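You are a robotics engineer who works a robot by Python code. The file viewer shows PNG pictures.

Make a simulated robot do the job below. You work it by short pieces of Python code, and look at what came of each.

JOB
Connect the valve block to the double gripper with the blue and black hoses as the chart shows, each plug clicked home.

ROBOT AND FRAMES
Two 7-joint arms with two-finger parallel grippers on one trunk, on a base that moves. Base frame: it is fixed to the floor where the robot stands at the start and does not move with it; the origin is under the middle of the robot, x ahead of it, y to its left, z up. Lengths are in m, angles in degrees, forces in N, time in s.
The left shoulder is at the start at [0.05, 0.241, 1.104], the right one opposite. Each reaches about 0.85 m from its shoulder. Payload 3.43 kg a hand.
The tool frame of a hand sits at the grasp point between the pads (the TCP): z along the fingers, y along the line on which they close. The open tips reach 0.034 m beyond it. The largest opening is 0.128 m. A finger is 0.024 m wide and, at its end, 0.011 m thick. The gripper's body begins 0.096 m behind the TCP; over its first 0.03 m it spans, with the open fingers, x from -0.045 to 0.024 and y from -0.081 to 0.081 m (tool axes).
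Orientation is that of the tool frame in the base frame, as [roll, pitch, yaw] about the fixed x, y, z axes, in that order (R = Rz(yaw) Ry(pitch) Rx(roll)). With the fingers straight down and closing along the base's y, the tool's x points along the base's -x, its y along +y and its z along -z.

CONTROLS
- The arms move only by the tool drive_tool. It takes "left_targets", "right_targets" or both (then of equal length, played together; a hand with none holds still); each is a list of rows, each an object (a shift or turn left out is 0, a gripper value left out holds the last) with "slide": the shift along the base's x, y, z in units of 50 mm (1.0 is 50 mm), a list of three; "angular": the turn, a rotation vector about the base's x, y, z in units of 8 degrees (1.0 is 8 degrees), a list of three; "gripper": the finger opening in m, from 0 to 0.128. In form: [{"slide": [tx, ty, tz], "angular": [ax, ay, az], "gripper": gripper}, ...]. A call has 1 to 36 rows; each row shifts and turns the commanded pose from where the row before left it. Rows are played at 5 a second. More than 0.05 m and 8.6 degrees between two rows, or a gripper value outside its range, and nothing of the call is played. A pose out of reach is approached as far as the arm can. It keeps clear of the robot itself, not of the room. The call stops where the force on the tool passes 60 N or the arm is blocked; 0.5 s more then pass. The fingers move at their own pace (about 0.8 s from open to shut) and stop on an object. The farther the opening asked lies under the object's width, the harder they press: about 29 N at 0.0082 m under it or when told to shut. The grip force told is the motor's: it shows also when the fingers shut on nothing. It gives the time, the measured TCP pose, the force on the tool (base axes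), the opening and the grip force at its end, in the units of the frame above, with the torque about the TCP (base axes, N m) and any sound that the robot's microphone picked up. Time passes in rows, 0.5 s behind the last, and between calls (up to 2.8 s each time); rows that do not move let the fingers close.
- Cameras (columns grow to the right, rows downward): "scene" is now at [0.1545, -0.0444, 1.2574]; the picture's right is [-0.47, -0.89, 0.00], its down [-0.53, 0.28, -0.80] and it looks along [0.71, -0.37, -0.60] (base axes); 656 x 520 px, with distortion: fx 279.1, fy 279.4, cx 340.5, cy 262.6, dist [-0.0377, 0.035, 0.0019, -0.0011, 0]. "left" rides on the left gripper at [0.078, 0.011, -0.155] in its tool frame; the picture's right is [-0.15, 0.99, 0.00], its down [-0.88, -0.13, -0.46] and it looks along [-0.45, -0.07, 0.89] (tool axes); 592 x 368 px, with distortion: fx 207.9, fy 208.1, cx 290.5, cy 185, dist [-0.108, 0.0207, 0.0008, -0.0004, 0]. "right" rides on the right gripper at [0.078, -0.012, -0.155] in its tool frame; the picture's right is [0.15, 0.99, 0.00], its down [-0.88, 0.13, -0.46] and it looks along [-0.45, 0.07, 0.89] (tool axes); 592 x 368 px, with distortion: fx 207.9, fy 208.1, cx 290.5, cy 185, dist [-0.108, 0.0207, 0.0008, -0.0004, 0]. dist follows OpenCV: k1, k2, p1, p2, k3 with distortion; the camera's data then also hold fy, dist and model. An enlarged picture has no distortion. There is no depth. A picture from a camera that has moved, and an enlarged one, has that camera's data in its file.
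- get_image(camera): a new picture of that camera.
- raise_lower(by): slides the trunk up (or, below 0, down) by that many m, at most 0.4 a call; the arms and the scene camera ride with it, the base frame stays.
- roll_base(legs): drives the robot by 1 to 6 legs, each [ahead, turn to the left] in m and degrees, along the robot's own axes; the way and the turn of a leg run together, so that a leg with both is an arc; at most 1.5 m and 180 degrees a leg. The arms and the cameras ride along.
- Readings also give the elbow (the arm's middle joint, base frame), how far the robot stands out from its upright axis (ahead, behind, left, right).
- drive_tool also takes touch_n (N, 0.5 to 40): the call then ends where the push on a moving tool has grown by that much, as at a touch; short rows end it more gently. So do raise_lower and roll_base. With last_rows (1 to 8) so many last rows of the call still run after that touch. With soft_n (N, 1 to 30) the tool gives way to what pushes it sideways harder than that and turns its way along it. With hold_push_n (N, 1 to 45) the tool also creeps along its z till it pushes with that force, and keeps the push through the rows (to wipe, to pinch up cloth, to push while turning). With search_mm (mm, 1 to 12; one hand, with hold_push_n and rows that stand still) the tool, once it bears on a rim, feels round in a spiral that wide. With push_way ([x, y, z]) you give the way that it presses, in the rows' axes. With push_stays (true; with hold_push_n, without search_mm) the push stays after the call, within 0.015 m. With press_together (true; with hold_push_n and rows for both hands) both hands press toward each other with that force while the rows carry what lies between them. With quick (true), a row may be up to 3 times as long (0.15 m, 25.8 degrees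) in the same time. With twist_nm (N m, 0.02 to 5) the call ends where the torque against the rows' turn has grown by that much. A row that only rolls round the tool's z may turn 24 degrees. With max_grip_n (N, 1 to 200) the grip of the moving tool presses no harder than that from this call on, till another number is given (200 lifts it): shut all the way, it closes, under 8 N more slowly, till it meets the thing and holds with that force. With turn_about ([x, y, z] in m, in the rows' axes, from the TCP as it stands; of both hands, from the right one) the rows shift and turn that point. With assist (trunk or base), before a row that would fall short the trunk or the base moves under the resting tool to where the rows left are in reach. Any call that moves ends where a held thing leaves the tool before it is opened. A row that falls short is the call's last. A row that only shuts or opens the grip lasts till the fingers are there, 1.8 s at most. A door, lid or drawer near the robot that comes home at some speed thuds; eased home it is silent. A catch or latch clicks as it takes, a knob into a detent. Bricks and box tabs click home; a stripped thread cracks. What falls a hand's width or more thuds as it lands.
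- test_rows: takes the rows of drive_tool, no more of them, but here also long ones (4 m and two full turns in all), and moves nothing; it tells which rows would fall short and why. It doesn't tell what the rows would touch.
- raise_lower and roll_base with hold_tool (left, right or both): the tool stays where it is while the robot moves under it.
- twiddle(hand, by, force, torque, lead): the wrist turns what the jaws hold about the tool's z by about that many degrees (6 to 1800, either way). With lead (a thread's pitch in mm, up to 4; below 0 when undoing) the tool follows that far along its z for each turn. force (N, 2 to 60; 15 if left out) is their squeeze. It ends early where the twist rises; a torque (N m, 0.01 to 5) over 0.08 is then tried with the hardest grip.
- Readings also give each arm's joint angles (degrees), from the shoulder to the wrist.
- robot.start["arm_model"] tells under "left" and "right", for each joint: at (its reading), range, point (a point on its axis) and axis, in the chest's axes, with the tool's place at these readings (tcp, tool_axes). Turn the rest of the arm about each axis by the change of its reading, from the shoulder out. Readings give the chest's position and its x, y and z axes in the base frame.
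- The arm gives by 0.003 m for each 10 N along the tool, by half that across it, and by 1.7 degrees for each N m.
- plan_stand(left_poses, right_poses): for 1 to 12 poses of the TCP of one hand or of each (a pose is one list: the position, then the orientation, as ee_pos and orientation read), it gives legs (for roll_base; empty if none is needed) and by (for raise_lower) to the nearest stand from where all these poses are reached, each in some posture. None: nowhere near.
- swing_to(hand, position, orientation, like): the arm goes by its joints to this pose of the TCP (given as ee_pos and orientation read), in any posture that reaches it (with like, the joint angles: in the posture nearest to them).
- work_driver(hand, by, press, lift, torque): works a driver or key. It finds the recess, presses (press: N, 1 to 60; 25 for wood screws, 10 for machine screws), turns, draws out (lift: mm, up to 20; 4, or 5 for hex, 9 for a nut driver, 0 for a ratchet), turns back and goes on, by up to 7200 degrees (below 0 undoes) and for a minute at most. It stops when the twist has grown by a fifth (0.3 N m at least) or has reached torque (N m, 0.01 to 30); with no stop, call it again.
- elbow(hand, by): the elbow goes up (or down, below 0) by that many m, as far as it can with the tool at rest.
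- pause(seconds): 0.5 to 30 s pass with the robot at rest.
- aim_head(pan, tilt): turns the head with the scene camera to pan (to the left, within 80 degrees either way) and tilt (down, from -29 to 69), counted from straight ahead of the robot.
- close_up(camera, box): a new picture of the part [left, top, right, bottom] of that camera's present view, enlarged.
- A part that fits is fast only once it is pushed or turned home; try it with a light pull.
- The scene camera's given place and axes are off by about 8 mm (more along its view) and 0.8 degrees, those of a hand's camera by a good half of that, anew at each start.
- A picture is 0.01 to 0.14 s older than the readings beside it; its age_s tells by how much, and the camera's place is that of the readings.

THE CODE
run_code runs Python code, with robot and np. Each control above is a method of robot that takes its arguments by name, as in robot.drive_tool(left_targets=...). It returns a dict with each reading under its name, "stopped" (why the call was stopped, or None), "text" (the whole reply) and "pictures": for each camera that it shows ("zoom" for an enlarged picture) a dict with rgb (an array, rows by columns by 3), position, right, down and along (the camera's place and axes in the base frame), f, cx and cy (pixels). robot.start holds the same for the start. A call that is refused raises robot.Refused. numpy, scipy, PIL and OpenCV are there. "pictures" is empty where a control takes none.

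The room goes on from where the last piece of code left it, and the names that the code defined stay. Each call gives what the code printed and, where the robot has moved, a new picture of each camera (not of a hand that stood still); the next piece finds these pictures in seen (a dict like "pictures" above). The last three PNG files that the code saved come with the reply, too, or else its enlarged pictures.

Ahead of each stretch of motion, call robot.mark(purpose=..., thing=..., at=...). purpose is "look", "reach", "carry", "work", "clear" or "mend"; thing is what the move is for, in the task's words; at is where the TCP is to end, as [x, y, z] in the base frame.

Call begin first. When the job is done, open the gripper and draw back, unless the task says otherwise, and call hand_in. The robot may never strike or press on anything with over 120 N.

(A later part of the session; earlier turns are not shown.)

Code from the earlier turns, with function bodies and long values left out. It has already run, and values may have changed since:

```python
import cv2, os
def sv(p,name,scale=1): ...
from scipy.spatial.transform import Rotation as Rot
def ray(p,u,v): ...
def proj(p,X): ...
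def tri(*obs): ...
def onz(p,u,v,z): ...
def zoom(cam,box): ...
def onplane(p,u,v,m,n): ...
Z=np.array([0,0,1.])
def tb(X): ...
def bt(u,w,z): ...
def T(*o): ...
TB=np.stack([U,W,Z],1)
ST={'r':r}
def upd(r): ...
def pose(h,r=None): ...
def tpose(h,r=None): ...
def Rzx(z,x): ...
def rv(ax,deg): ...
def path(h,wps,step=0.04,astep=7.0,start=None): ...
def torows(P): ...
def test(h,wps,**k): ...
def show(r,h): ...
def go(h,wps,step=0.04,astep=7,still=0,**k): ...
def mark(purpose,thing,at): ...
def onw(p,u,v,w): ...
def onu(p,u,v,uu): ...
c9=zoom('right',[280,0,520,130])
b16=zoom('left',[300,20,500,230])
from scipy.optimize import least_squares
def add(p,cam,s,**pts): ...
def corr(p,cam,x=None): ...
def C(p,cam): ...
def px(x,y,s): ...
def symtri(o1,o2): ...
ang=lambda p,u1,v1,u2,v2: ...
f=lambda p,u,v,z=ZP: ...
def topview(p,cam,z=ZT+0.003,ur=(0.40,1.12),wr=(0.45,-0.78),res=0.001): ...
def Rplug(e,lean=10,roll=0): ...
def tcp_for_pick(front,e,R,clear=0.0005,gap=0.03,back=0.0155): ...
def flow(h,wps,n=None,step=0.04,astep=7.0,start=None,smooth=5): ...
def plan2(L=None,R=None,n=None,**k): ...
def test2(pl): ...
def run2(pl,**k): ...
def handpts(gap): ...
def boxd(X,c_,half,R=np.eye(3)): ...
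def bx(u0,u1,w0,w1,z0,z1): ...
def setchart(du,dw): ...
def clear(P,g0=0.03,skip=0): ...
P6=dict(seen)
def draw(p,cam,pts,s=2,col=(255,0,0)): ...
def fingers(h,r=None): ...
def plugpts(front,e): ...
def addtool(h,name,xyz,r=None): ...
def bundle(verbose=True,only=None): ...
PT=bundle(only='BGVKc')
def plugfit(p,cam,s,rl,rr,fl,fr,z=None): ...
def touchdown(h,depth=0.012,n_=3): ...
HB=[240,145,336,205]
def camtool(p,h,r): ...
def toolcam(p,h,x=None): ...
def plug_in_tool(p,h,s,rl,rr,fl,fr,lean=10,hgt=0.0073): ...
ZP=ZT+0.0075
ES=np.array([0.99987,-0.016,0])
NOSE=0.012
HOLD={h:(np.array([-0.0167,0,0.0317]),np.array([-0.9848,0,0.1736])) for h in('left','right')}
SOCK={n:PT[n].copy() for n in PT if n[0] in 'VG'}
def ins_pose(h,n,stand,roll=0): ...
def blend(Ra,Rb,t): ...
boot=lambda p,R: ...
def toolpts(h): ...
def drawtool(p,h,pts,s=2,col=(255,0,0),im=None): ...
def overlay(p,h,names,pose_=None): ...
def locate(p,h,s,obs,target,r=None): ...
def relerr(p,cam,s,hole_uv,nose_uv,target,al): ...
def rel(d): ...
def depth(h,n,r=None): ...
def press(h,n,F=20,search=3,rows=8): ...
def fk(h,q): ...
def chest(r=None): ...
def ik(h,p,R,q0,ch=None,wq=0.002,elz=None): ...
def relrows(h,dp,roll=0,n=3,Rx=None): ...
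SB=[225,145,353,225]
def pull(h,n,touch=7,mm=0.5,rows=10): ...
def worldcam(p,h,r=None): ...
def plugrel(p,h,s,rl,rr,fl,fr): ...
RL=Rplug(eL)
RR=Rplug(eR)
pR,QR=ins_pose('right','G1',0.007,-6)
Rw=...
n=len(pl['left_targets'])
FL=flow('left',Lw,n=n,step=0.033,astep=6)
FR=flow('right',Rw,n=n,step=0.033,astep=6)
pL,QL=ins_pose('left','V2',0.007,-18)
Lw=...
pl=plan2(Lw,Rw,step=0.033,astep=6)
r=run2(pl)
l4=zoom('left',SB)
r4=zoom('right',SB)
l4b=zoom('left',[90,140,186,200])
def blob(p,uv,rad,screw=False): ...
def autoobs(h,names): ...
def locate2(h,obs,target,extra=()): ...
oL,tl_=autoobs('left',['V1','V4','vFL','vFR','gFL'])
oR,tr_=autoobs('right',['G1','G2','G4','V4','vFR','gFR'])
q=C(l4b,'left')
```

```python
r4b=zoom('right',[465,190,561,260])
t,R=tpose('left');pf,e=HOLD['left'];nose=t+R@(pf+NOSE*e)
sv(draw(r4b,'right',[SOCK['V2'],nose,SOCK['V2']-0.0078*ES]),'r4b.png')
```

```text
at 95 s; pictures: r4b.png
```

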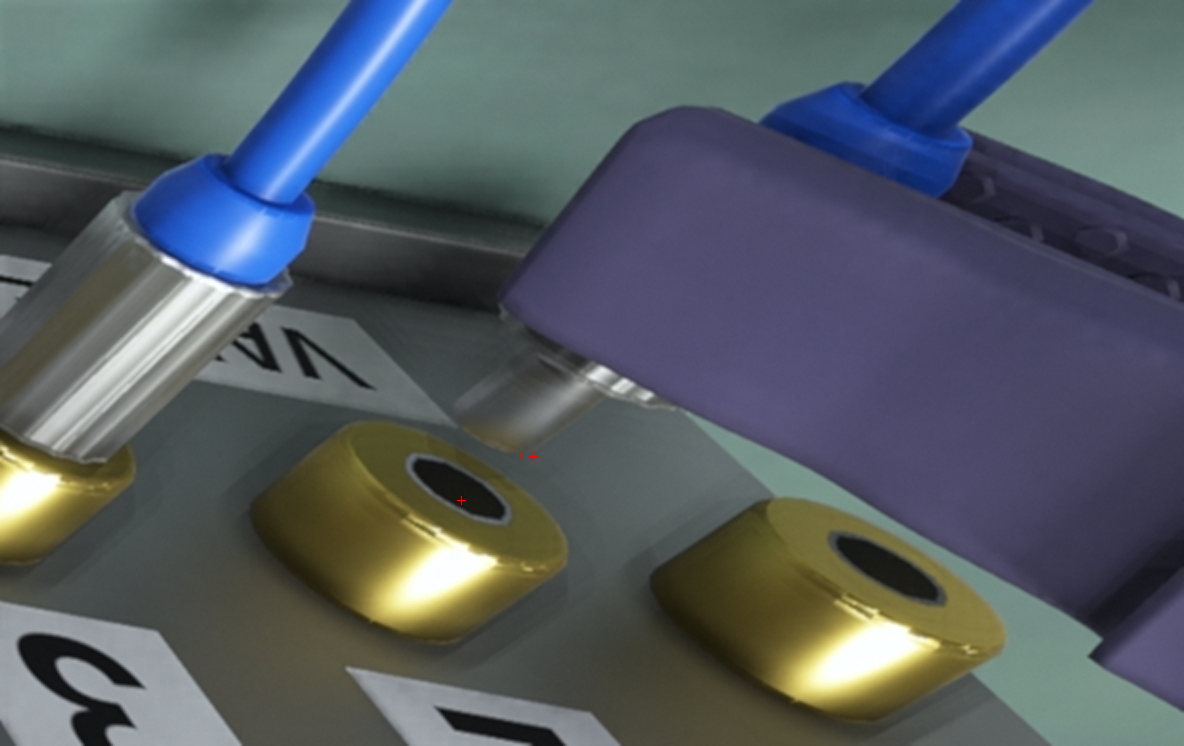

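```python
def push(h,n,al,lat,F=22,over=0.012):
    mark('work',THING[0],tpose(h)[0]+(al+0.0125)*ES+lat)
    a1=max(al-0.003,0.001)
    rows=[rel(lat+a1*ES*0.5),rel(a1*ES*0.5),rel(0.001*ES),rel(0.0015*ES)]
    left_=al-a1-0.0025+0.0125+over;k_=int(np.ceil(left_/0.002));rows+=[rel(left_/k_*ES)]*k_
    r=upd(robot.drive_tool(**{h+'_targets':rows},touch_n=F));show(r,h);depth(h,n);return r
def tug(h,n,want=5.5):
    F=(TB.T@np.array(ST['r'][h+'_contact_force']))@ES
    d=(want-F)/1900
    k_=max(1,int(np.ceil((d-0.002)/0.004)))
    r=upd(robot.drive_tool(**{h+'_targets':[rel(-(d-0.002)/k_*ES)]*k_+[rel(-0.001*ES)]*2+[rel([0,0,0])]}));show(r,h);depth(h,n);return r
THING=['blue hose']
r=push('right','G1',0.0066,np.array([0,0.0005,-0.0003]))
if 'snap' in r['text'] or 'click' in r['text']: r=tug('right','G1')
r5=zoom('right',SB);sv(r5,'r1.png',1.5)
```

```text
right tcp [ 0.7825 -0.3442  0.9403] z [ 0.138 -0.109 -0.984] x [-0.99   0.005 -0.139] F [-4.4  0.9  3.6] M [-0.    0.08  0.01] gap 0.0134 grip 29.3 q [88.8, 46.8, -98.5, 72.1, -97.1, 76.4, -152.4] elbow [ 0.475 -0.429  1.218] stopped stopped in row 17 (right hand): the force on the tool changed by as much as was asked; the commanded pose now lies on the row's line, as far along as the tool got
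   > right joints allow a turn about the tool's z of: [320.0, -20.0]
   > heard: snap
   > stopped in row 17 (right hand): the force on the tool changed by as much as was asked; the commanded pose now lies on the row's line, as far along as the tool got
nose in by mm 13.1 lateral [0.  2.7 0. ]
right tcp [ 0.7826 -0.3448  0.94  ] z [ 0.155 -0.105 -0.982] x [-0.988  0.005 -0.156] F [ 6.8 -1.4  0.5] M [-0.05 -0.18 -0.04] gap 0.0134 grip 28.9 q [88.9, 47.7, -98.5, 74.0, -98.0, 75.6, -151.2] elbow [ 0.469 -0.431  1.218] stopped None
   > right joints allow a turn about the tool's z of: [320.0, -20.0]
nose in by mm 13.8 lateral [0.  2.3 0.3]
at 100 s; pictures: scene, right, r1.png
```

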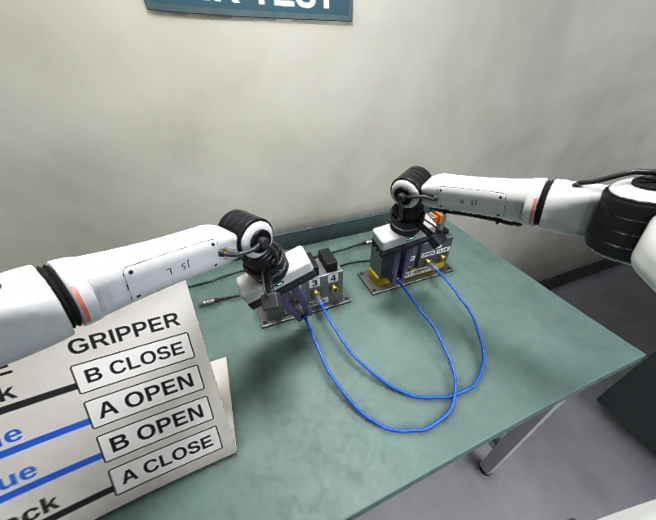

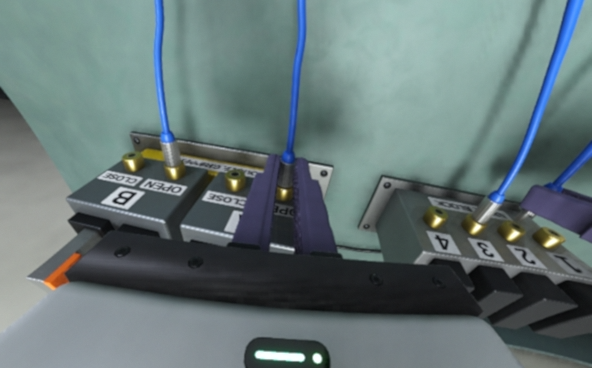

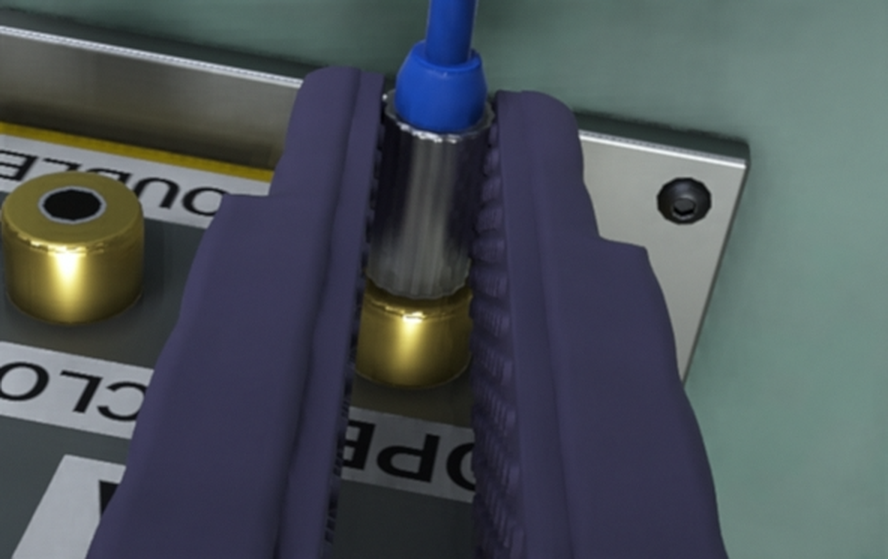

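```python
r=push('left','V2',0.0078,np.array([0,0.0012,0.0020]))
if 'snap' in r['text'] or 'click' in r['text']: r=tug('left','V2')
l5=zoom('left',SB);sv(l5,'l1.png',1.5)
```

```text
left tcp [ 0.7856 -0.0894  0.9392] z [ 0.136 -0.301 -0.944] x [-0.991 -0.026 -0.134] F [-2.3  1.4  1.5] M [-0.01  0.06 -0.04] gap 0.0136 grip 29.1 q [85.4, -8.7, -96.7, 42.0, -83.2, 64.0, -130.1] elbow [0.551 0.198 1.2  ] stopped stopped in row 17 (left hand): the force on the tool changed by as much as was asked; the commanded pose now lies on the row's line, as far along as the tool got
   > left joints allow a turn about the tool's z of: [40.0, -300.0]
   > heard: snap
   > stopped in row 17 (left hand): the force on the tool changed by as much as was asked; the commanded pose now lies on the row's line, as far along as the tool got
nose in by mm 13.3 lateral [0.  1.8 0.1]
left tcp [ 0.7852 -0.0893  0.9389] z [ 0.147 -0.301 -0.942] x [-0.989 -0.031 -0.144] F [ 6.3 -2.2 -2.1] M [-0.06 -0.09 -0.02] gap 0.0136 grip 28.7 q [85.6, -7.8, -97.1, 44.1, -83.9, 63.1, -128.7] elbow [0.55  0.203 1.2  ] stopped None
   > left joints allow a turn about the tool's z of: [40.0, -300.0]
nose in by mm 13.2 lateral [0.  2.  0.2]
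at 105 s; pictures: scene, left, l1.png
```

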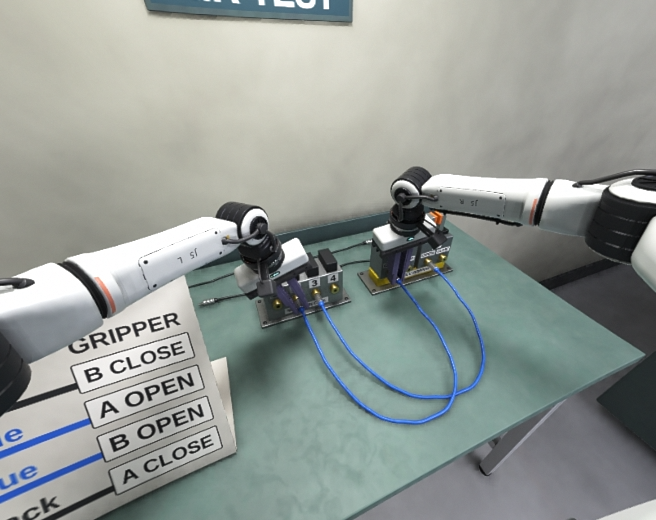

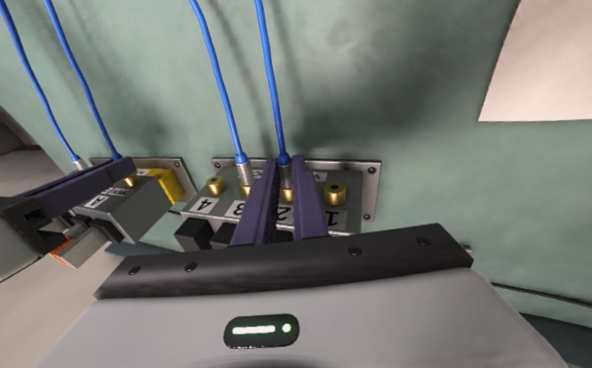

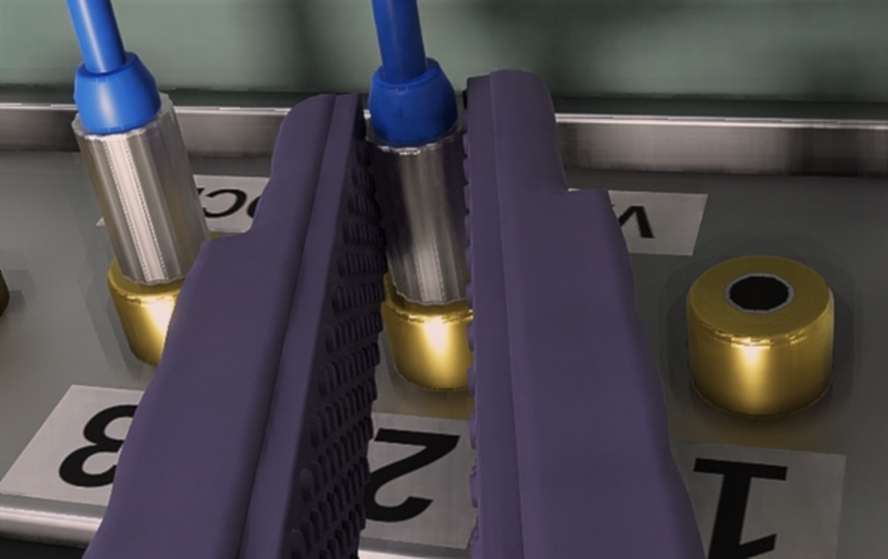

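```python
def robpts(P,rb=(0.198,-0.0268,-14.4)): return [tb(np.array([rb[0],rb[1],0])+rv([0,0,1],rb[2])@np.array(p)) for p in P]
def drawlines(p,cam,lines,s=2):
    im=cv2.resize(np.ascontiguousarray(p['rgb']),None,fx=s,fy=s,interpolation=cv2.INTER_CUBIC);q=C(p,cam)
    for L_,col in lines:
        uv=((proj(q,np.array([TB@x for x in robpts(L_)]))+.5)*s-.5).round().astype('i4');cv2.polylines(im,[uv],False,col,1)
    return im
an=np.linspace(0,2*np.pi,40)
def seg(a_,b_): return list(np.linspace(a_,b_,12))
lines=[]
for sg in(1,-1):
    lines+=[([(-0.018+0.06*np.cos(t),sg*0.189,0.777+0.06*np.sin(t)) for t in an],(255,0,0)),(seg((0.06,0,0.86),(0.06,sg*0.15,0.86))+seg((0.06,sg*0.15,0.86),(-0.08,sg*0.15,0.86)),(255,255,0)),(seg((0.13,sg*0.08,0.744),(0.13,sg*0.18,0.744)),(0,255,0))]
sv(drawlines(P6['left'],'left',lines),'h1.png');sv(drawlines(b16,'left',lines),'h2.png');sv(drawlines(c9,'right',lines),'h3.png')
```

```text
at 105 s; pictures: h1.png, h2.png, h3.png
```

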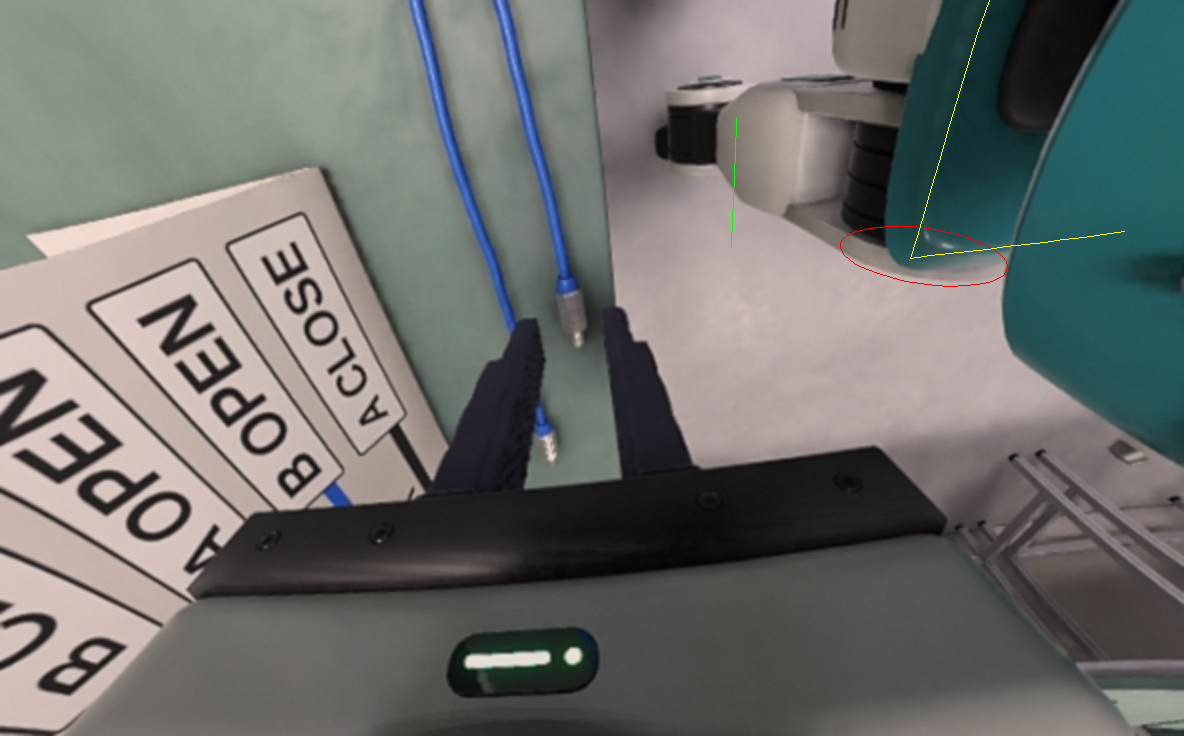

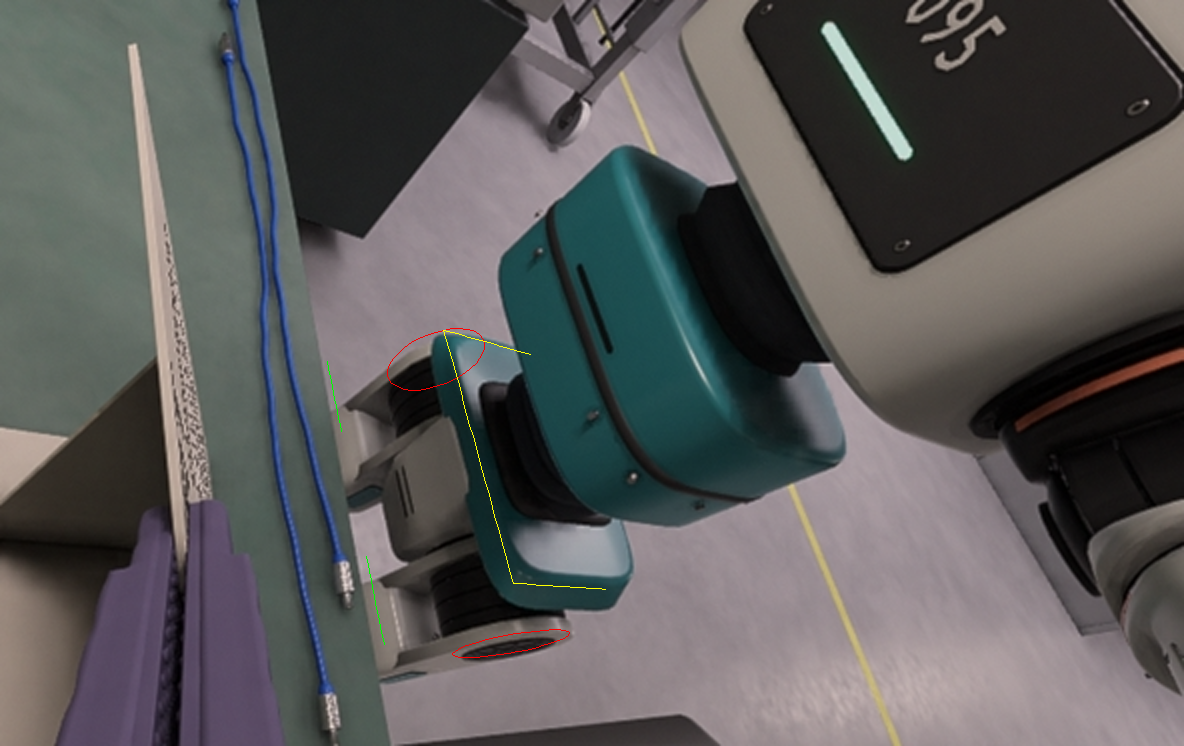

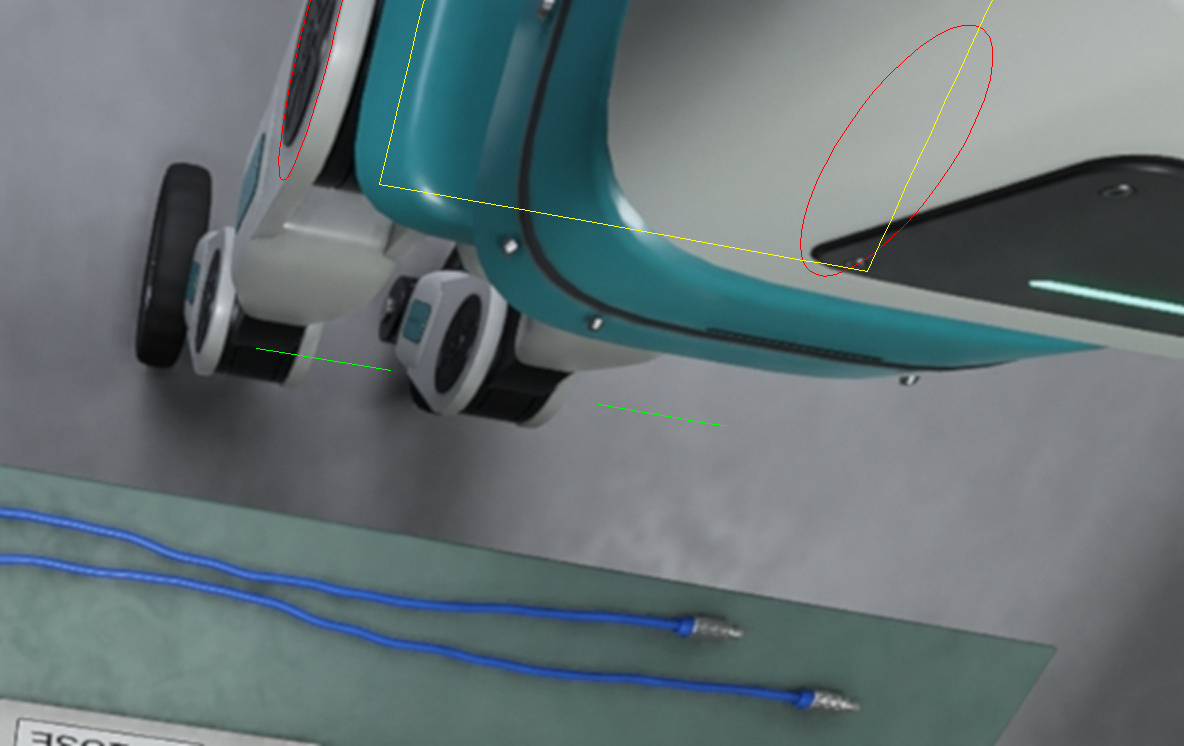

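```python
tl,Rl_=tpose('left');tr,Rr_=tpose('right')
def edir(deg): return np.array([np.cos(np.radians(deg)),np.sin(np.radians(deg)),0])
TL_=Rplug(edir(15),20);TR_=Rplug(edir(-100),10,-10)
Lw=[(tl-0.05*Rl_[:,2]-0.01*ES,Rl_,0.028),((0.66,-0.06,1.07),blend(Rl_,TL_,0.3),0.03),((0.52,0.2,1.17),TL_,0.03)]
Rw=[(tr-0.05*Rr_[:,2]-0.01*ES,Rr_,0.028),((0.70,-0.35,1.07),blend(Rr_,TR_,0.3),0.03),((0.62,-0.38,1.13),TR_,0.03)]
pl=plan2(Lw,Rw);test2(pl);clear(flow('left',Lw,n=50));clear(flow('right',Rw,n=50))
chIN=(np.array([0.271,-0.066,1.222]),rv(Z,28))
K2f=np.array([1.0301,-0.4224,ZP]);eK=np.array([0.0,-1,0])
for roll in(-8,8):
    RK=Rplug(eK,10,roll);gK=tcp_for_pick(K2f,eK,RK,clear=0,gap=0.026);print(roll,RK[:,2],gK,ik('right',gK,RK,[88,55,-97,58,-87,72,-70],ch=chIN,elz=1.2))
```

```text
17 rows: every row is in reach
{'valve': (0.0176, 0), 'table': (0.0466, 0), 'chart': (0.0264, 7)}
{'grip': (0.0159, 0), 'jaws': (0.0206, 0), 'table': (0.0503, 0)}
-8 [-0.1371 -0.1736 -0.9752] [ 1.0345 -0.401   0.8893] (array([ 79.,  40., -98.,   8., -87.,  83., -95.]), 34.4, array([ 0.731, -0.305,  1.173]))
8 [ 0.1371 -0.1736 -0.9752] [ 1.0257 -0.401   0.8893] (array([  85.,   58., -108.,   42.,  -87.,   68.,  -75.]), 0.0, array([ 0.706, -0.394,  1.2  ]))
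at 105 s; pictures: scene
```

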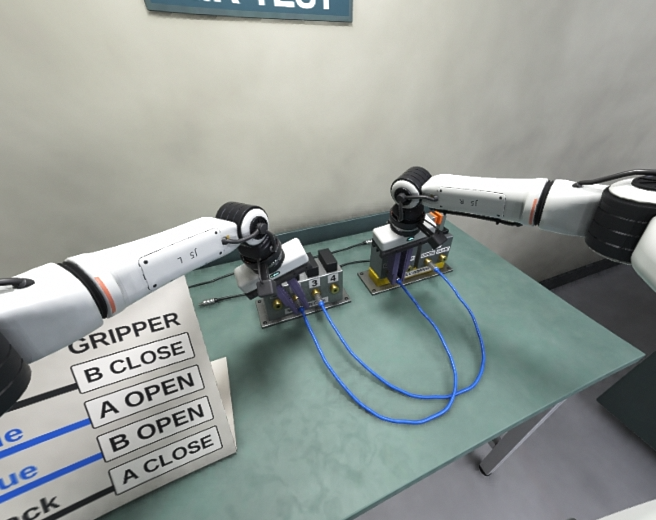

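```python
Lw[1]=((0.65,-0.09,1.07),blend(Rl_,TL_,0.3),0.03);clear(flow('left',Lw,n=50))
mark('clear','blue hose',(0.52,0.2,1.17))
r=upd(robot.drive_tool(left_targets=[dict(rel(0.002*ES),gripper=0.028),{'gripper':0.028}],right_targets=[dict(rel(0.002*ES),gripper=0.028),{'gripper':0.028}]))
r=run2(plan2(Lw,Rw));print(r['stands out'])
z6b=zoom('scene',[250,240,360,330]);z7b=zoom('scene',[355,205,465,295])
```

```text
{'valve': (0.0176, 0), 'table': (0.0466, 0), 'chart': (0.0296, 6)}
left tcp [0.5188 0.1988 1.1686] z [ 0.326  0.085 -0.941] x [-0.91  -0.242 -0.337] F [-0.1 -0.3 -0.5] M [-0.01  0.01  0.  ] gap 0.0295 grip 0.0 q [129.2, 47.0, -88.3, 135.4, -68.9, 96.5, -76.9] elbow [0.424 0.481 1.369] stopped None
   > left joints allow a turn about the tool's z of: [100.0, -260.0]
   > right joints allow a turn about the tool's z of: [230.0, -120.0]
right tcp [ 0.6189 -0.3802  1.1302] z [-0.194 -0.141 -0.971] x [ 0.142  0.975 -0.17 ] F [ 0.  -0.1 -0.6] M [-0.   -0.02  0.  ] gap 0.0297 grip 0.1 q [123.4, 59.3, -111.8, 90.2, -75.4, 111.1, -52.7] elbow [ 0.396 -0.471  1.315] stopped None
   > left joints allow a turn about the tool's z of: [100.0, -260.0]
   > right joints allow a turn about the tool's z of: [230.0, -120.0]
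[0.521, 0.28, 0.514, 0.565]
at 110 s; pictures: scene, right, left, 177_zoom.png, 178_zoom.png
```

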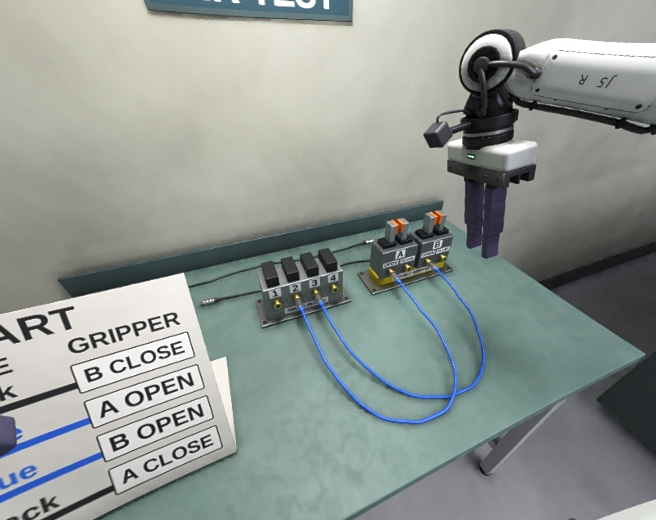

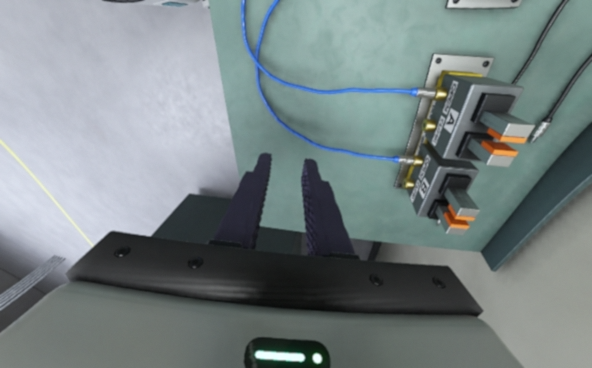

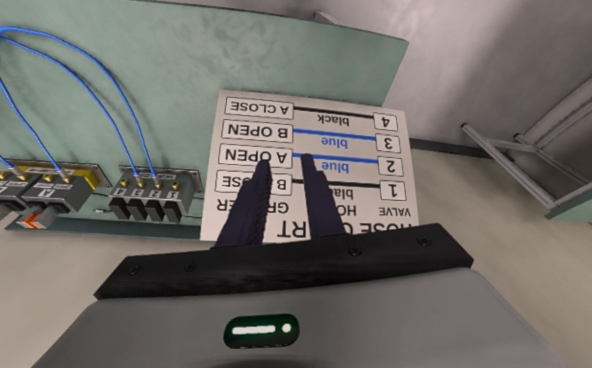

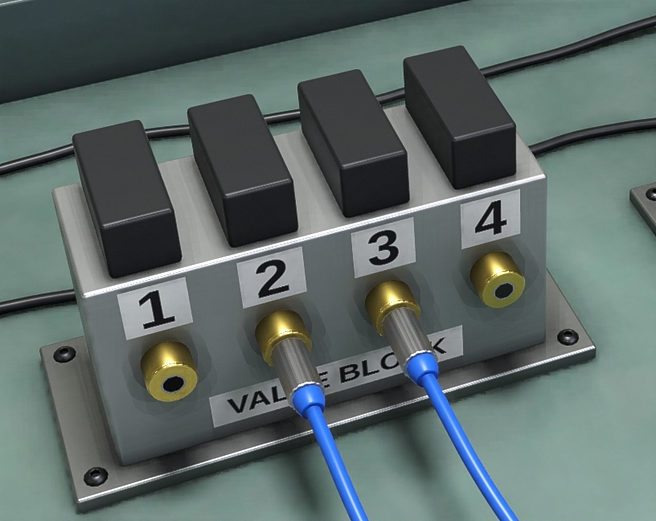

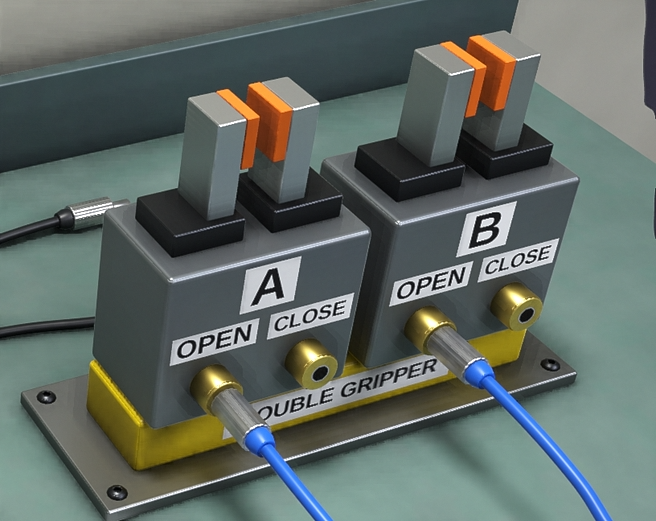

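```python
def basepose():
    rb=ST['r']['robot x, y, heading'];p=tb([rb[0],rb[1],0]);return p[0],p[1],rb[2]+14.4
mark('reach','black hose',(0.83,-0.22,1.13))
r=upd(robot.roll_base(legs=[[-0.16,0],[0,-21],[0.21,0]],touch_n=10));print(r['stopped'],basepose(),r['time']);show(r,'right')
```

```text
None (np.float64(0.2314442153953203), np.float64(-0.04774206908005324), -20.9) 121.1
right tcp [ 0.4844 -0.5781  1.1296] z [-0.233 -0.063 -0.97 ] x [ 0.476  0.863 -0.17 ] F [0.  0.3 0.1] M [ 0.01 -0.04  0.03] gap 0.0297 grip 0.0 q [123.3, 59.2, -111.9, 90.1, -75.4, 111.1, -52.8] elbow [ 0.241 -0.585  1.316] stopped None
at 121 s; pictures: scene, right, left
```

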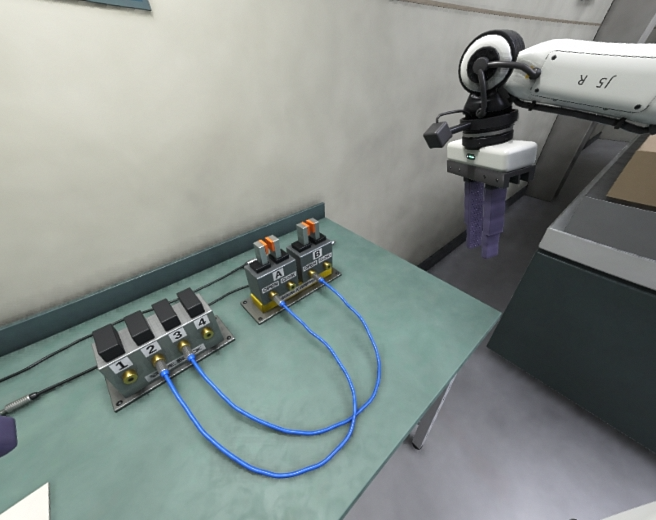

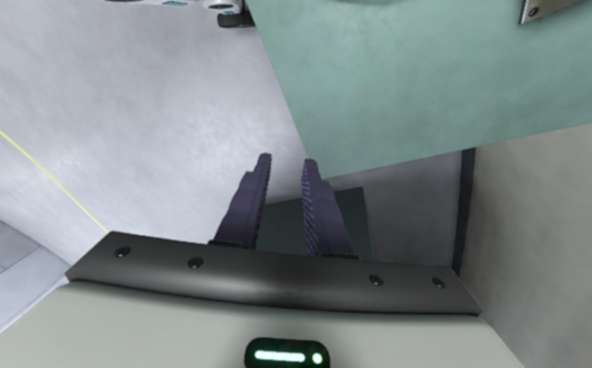

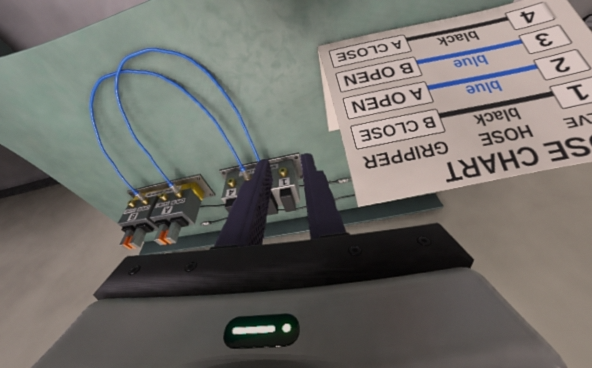

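```python
r=upd(robot.roll_base(legs=[[0.03,0],[0.011,48]],touch_n=10));print(r['stopped'],basepose(),r['time']);show(r,'right')
r=upd(robot.aim_head(pan=-42,tilt=40));print(r['head pan, tilt'],r['chest position'])
```

```text
stopped in leg 2: the robot was blocked (the scanner: something stands in the base's way); the commanded pose is now the measured one (np.float64(0.26792707014152056), np.float64(-0.059952773792216814), 20.7) 131.0
right tcp [ 0.8087 -0.2863  1.1293] z [-0.13  -0.203 -0.97 ] x [-0.218  0.961 -0.172] F [-0.8  0.1 -0.4] M [-0.   -0.02  0.01] gap 0.0297 grip 0.0 q [123.3, 59.2, -111.8, 90.1, -75.4, 111.1, -52.8] elbow [ 0.636 -0.452  1.312] stopped stopped in leg 2: the robot was blocked (the scanner: something stands in the base's way); the commanded pose is now the measured one
   > stops so far: 1
   > stopped in leg 2: the robot was blocked (the scanner: something stands in the base's way); the commanded pose is now the measured one
[-42.0, 40.0] [0.2443, -0.1237, 1.225]
at 132 s; pictures: scene, right, left
```

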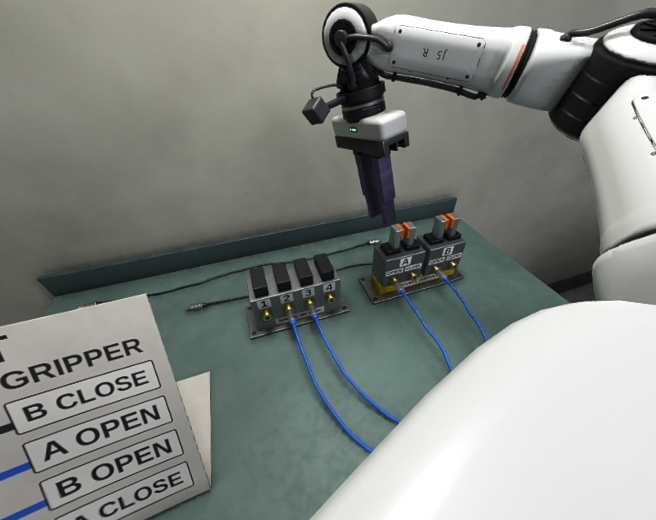

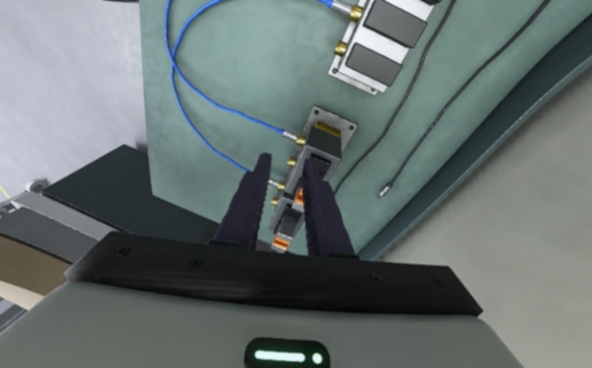

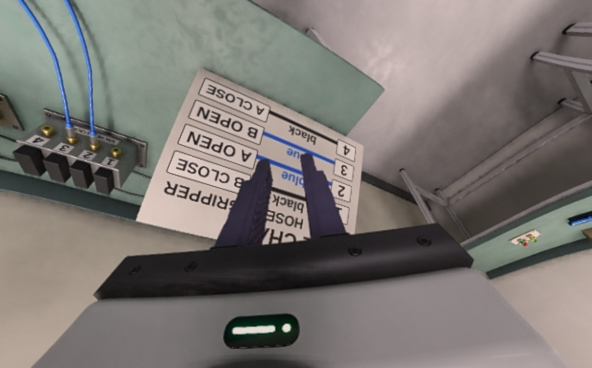

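```python
r6=zoom('right',[340,155,436,215]);z13=zoom('scene',[340,215,420,275])
sv(draw(r6,'right',plugpts(K2f,eK)),'r1.png')
for lean,roll in((10,10),(10,12),(12,11)):
    RK=Rplug(eK,lean,roll);gK=tcp_for_pick(K2f,eK,RK,clear=0,gap=0.023);print(lean,roll,gK,ik('right',gK,RK,[88,55,-97,58,-87,72,-70],elz=1.2))
    Rw=[((0.97,-0.37,1.06),RK,0.023),(gK-0.03*RK[:,2],RK,0.023),(gK,RK)]
    test2(plan2(None,Rw));clear(flow('right',Rw,n=40))
```

```text
10 10 [ 1.0246 -0.401   0.8896] (array([  86.,   42., -120.,   29.,  -74.,   64.,  -81.]), 0.0, array([ 0.695, -0.362,  1.199]))
11 rows: every row is in reach
{'grip': (0.042, 35), 'jaws': (0.0268, 11), 'table': (-0.0, 40), 'upstand': (0.0351, 40), 'wall': (0.0513, 40)}
10 12 [ 1.0233 -0.401   0.8902] (array([  86.,   46., -112.,   36.,  -84.,   63.,  -76.]), 0.0, array([ 0.687, -0.383,  1.2  ]))
11 rows: every row is in reach
{'grip': (0.0368, 35), 'jaws': (0.0266, 11), 'table': (-0.0, 40), 'upstand': (0.0367, 40), 'wall': (0.0562, 40)}
12 11 [ 1.0239 -0.3998  0.8901] (array([  86.,   44., -115.,   33.,  -83.,   64.,  -76.]), 0.0, array([ 0.692, -0.371,  1.2  ]))
11 rows: every row is in reach
{'grip': (0.0392, 35), 'jaws': (0.027, 11), 'table': (-0.0, 40), 'upstand': (0.0358, 40), 'wall': (0.0535, 40)}
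at 132 s; pictures: scene, r1.png
```

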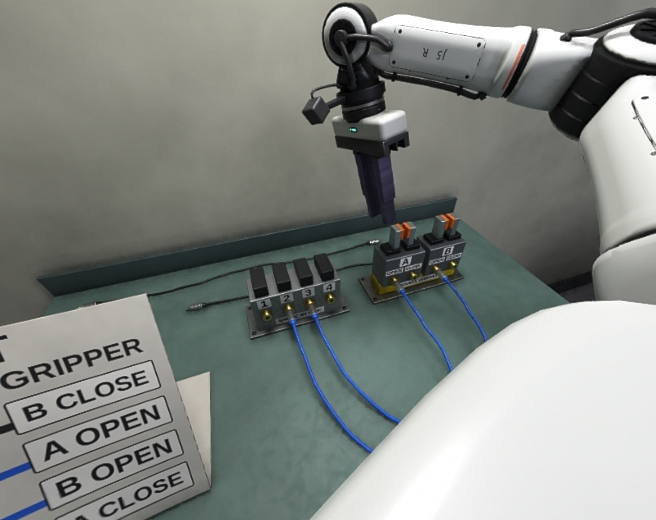

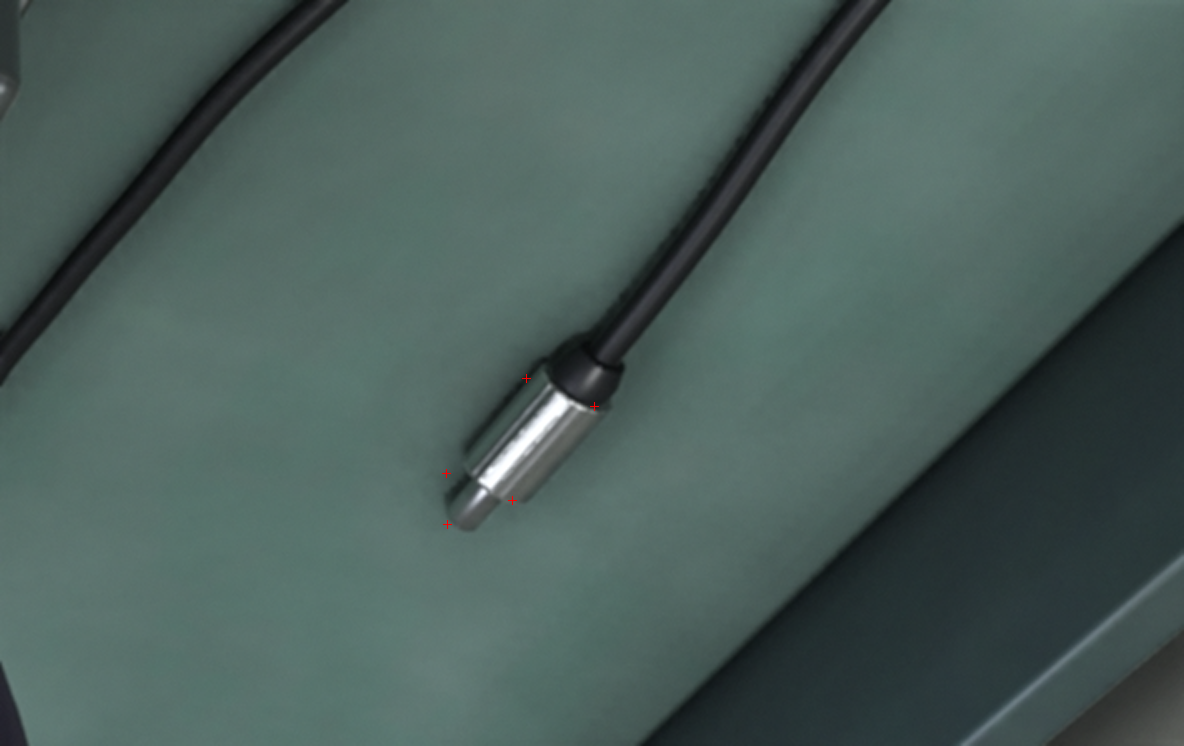

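```python
THING[0]='black hose'
K2f=np.array([1.0318,-0.421,ZP])
RK=Rplug(eK,10,10.5);gK=tcp_for_pick(K2f,eK,RK,clear=0,gap=0.023)
Rw=[((0.93,-0.30,1.10),blend(tpose('right')[1],RK,0.8),0.023),((1.0,-0.37,1.01),RK,0.023),(gK-0.03*RK[:,2],RK,0.023)]
pl=plan2(None,Rw);t=test2(pl);clear(flow('right',Rw,n=40))
mark('reach','black hose',gK)
if 'every row' in t['text']: r=run2(pl)
r1=zoom('right',[240,135,336,195]);sv(draw(r1,'right',plugpts(K2f,eK)),'r1.png')
```

```text
11 rows: every row is in reach
{'grip': (0.0441, 38), 'jaws': (0.053, 33), 'table': (0.029, 40), 'upstand': (0.04, 40), 'wall': (0.0562, 40)}
right tcp [ 1.0204 -0.395   0.92  ] z [ 0.176 -0.172 -0.969] x [ 0.028  0.985 -0.17 ] F [ 0.  -0.2  0.2] M [0.03 0.01 0.04] gap 0.0227 grip 0.1 q [89.9, 47.3, -112.5, 38.8, -84.5, 68.1, -75.2] elbow [ 0.686 -0.39   1.215] stopped None
   > right joints allow a turn about the tool's z of: [240.0, -90.0]
   > stops so far: 1
at 135 s; pictures: scene, right, r1.png
```

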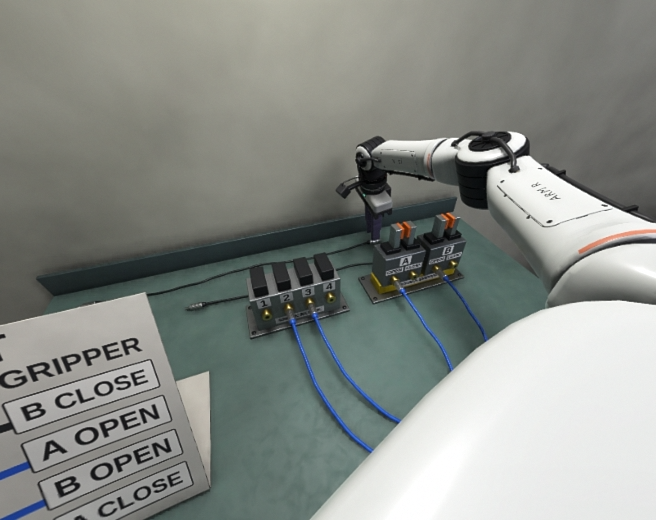

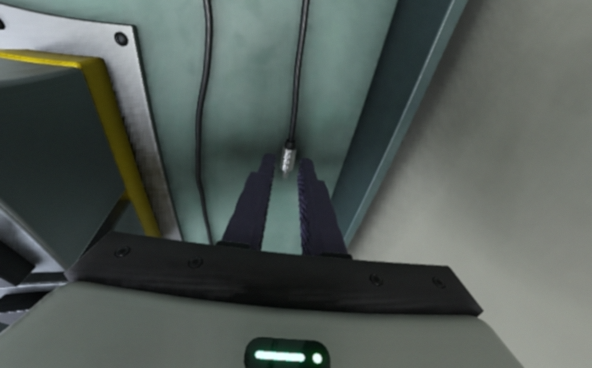

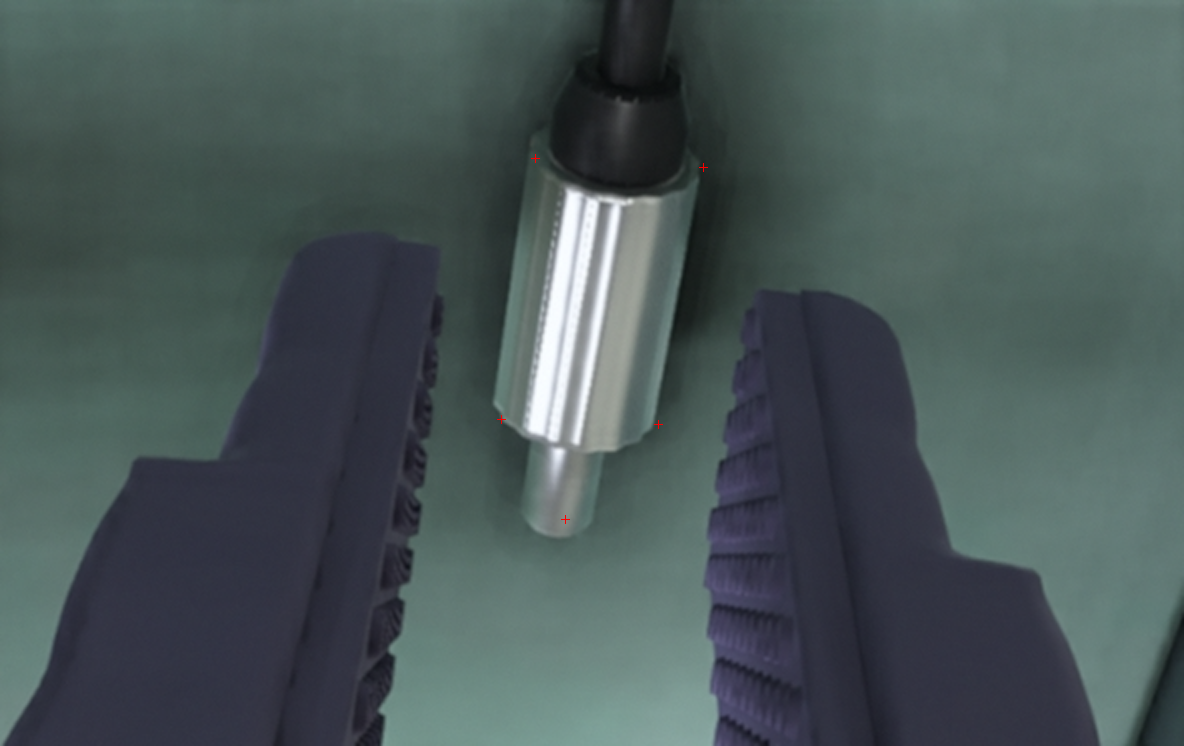

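```python
fK,eK2=plugrel(r1,'right',2,(530,143),(699,172),(494,400),(655,424))
RK=Rplug(eK2*0.5+eK*0.5,10,10.5);gK=tcp_for_pick(fK,eK2,RK,clear=0,gap=0.023);print(gK)
zp=RK[:,2]-eK*(RK[:,2]@eK);zp/=-zp[2]
r=run2(plan2(None,[(gK-0.003*zp,RK)],step=0.012))
def touchalong(h,d,depth=0.008,n_=3):
    r=upd(robot.drive_tool(**{h+'_targets':[rel(0.001*np.array(d))]*int(depth/0.001)},touch_n=n_));show(r,h)
    p,R=tpose(h);print('lowest',round((p+handpts(r[h+'_finger_gap'])@R.T)[:,2].min(),4));return r
r=touchalong('right',zp,0.009)
r2=zoom('right',HB);sv(drawtool(r2,'right',toolpts('right')),'r1.png')
```

```text
right front [ 1.0326 -0.4198  0.8582] e [-0.002 -1.     0.   ] len 0.0262 dia 0.0152
[ 1.0268 -0.3984  0.8898]
right tcp [ 1.0262 -0.3984  0.8944] z [ 0.181 -0.174 -0.968] x [ 0.038  0.985 -0.17 ] F [-0.2 -0.   0.1] M [-0.01  0.02  0.  ] gap 0.0227 grip 0.0 q [85.1, 44.0, -111.3, 31.8, -82.9, 65.4, -77.9] elbow [ 0.693 -0.372  1.195] stopped None
   > right joints allow a turn about the tool's z of: [250.0, -90.0]
   > stops so far: 1
right tcp [ 1.0276 -0.3991  0.8896] z [ 0.181 -0.175 -0.968] x [ 0.04   0.985 -0.17 ] F [0.1 0.1 0.4] M [ 0.04  0.02 -0.01] gap 0.0227 grip 0.4 q [84.2, 43.1, -110.9, 29.9, -82.4, 65.2, -78.8] elbow [ 0.693 -0.366  1.19 ] stopped stopped in row 6 (right hand): the force on the tool changed by as much as was asked; the commanded pose now lies on the row's line, as far along as the tool got
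   > right joints allow a turn about the tool's z of: [250.0, -90.0]
   > stops so far: 1
   > stopped in row 6 (right hand): the force on the tool changed by as much as was asked; the commanded pose now lies on the row's line, as far along as the tool got
lowest 0.8505
at 138 s; pictures: scene, right, r1.png
```

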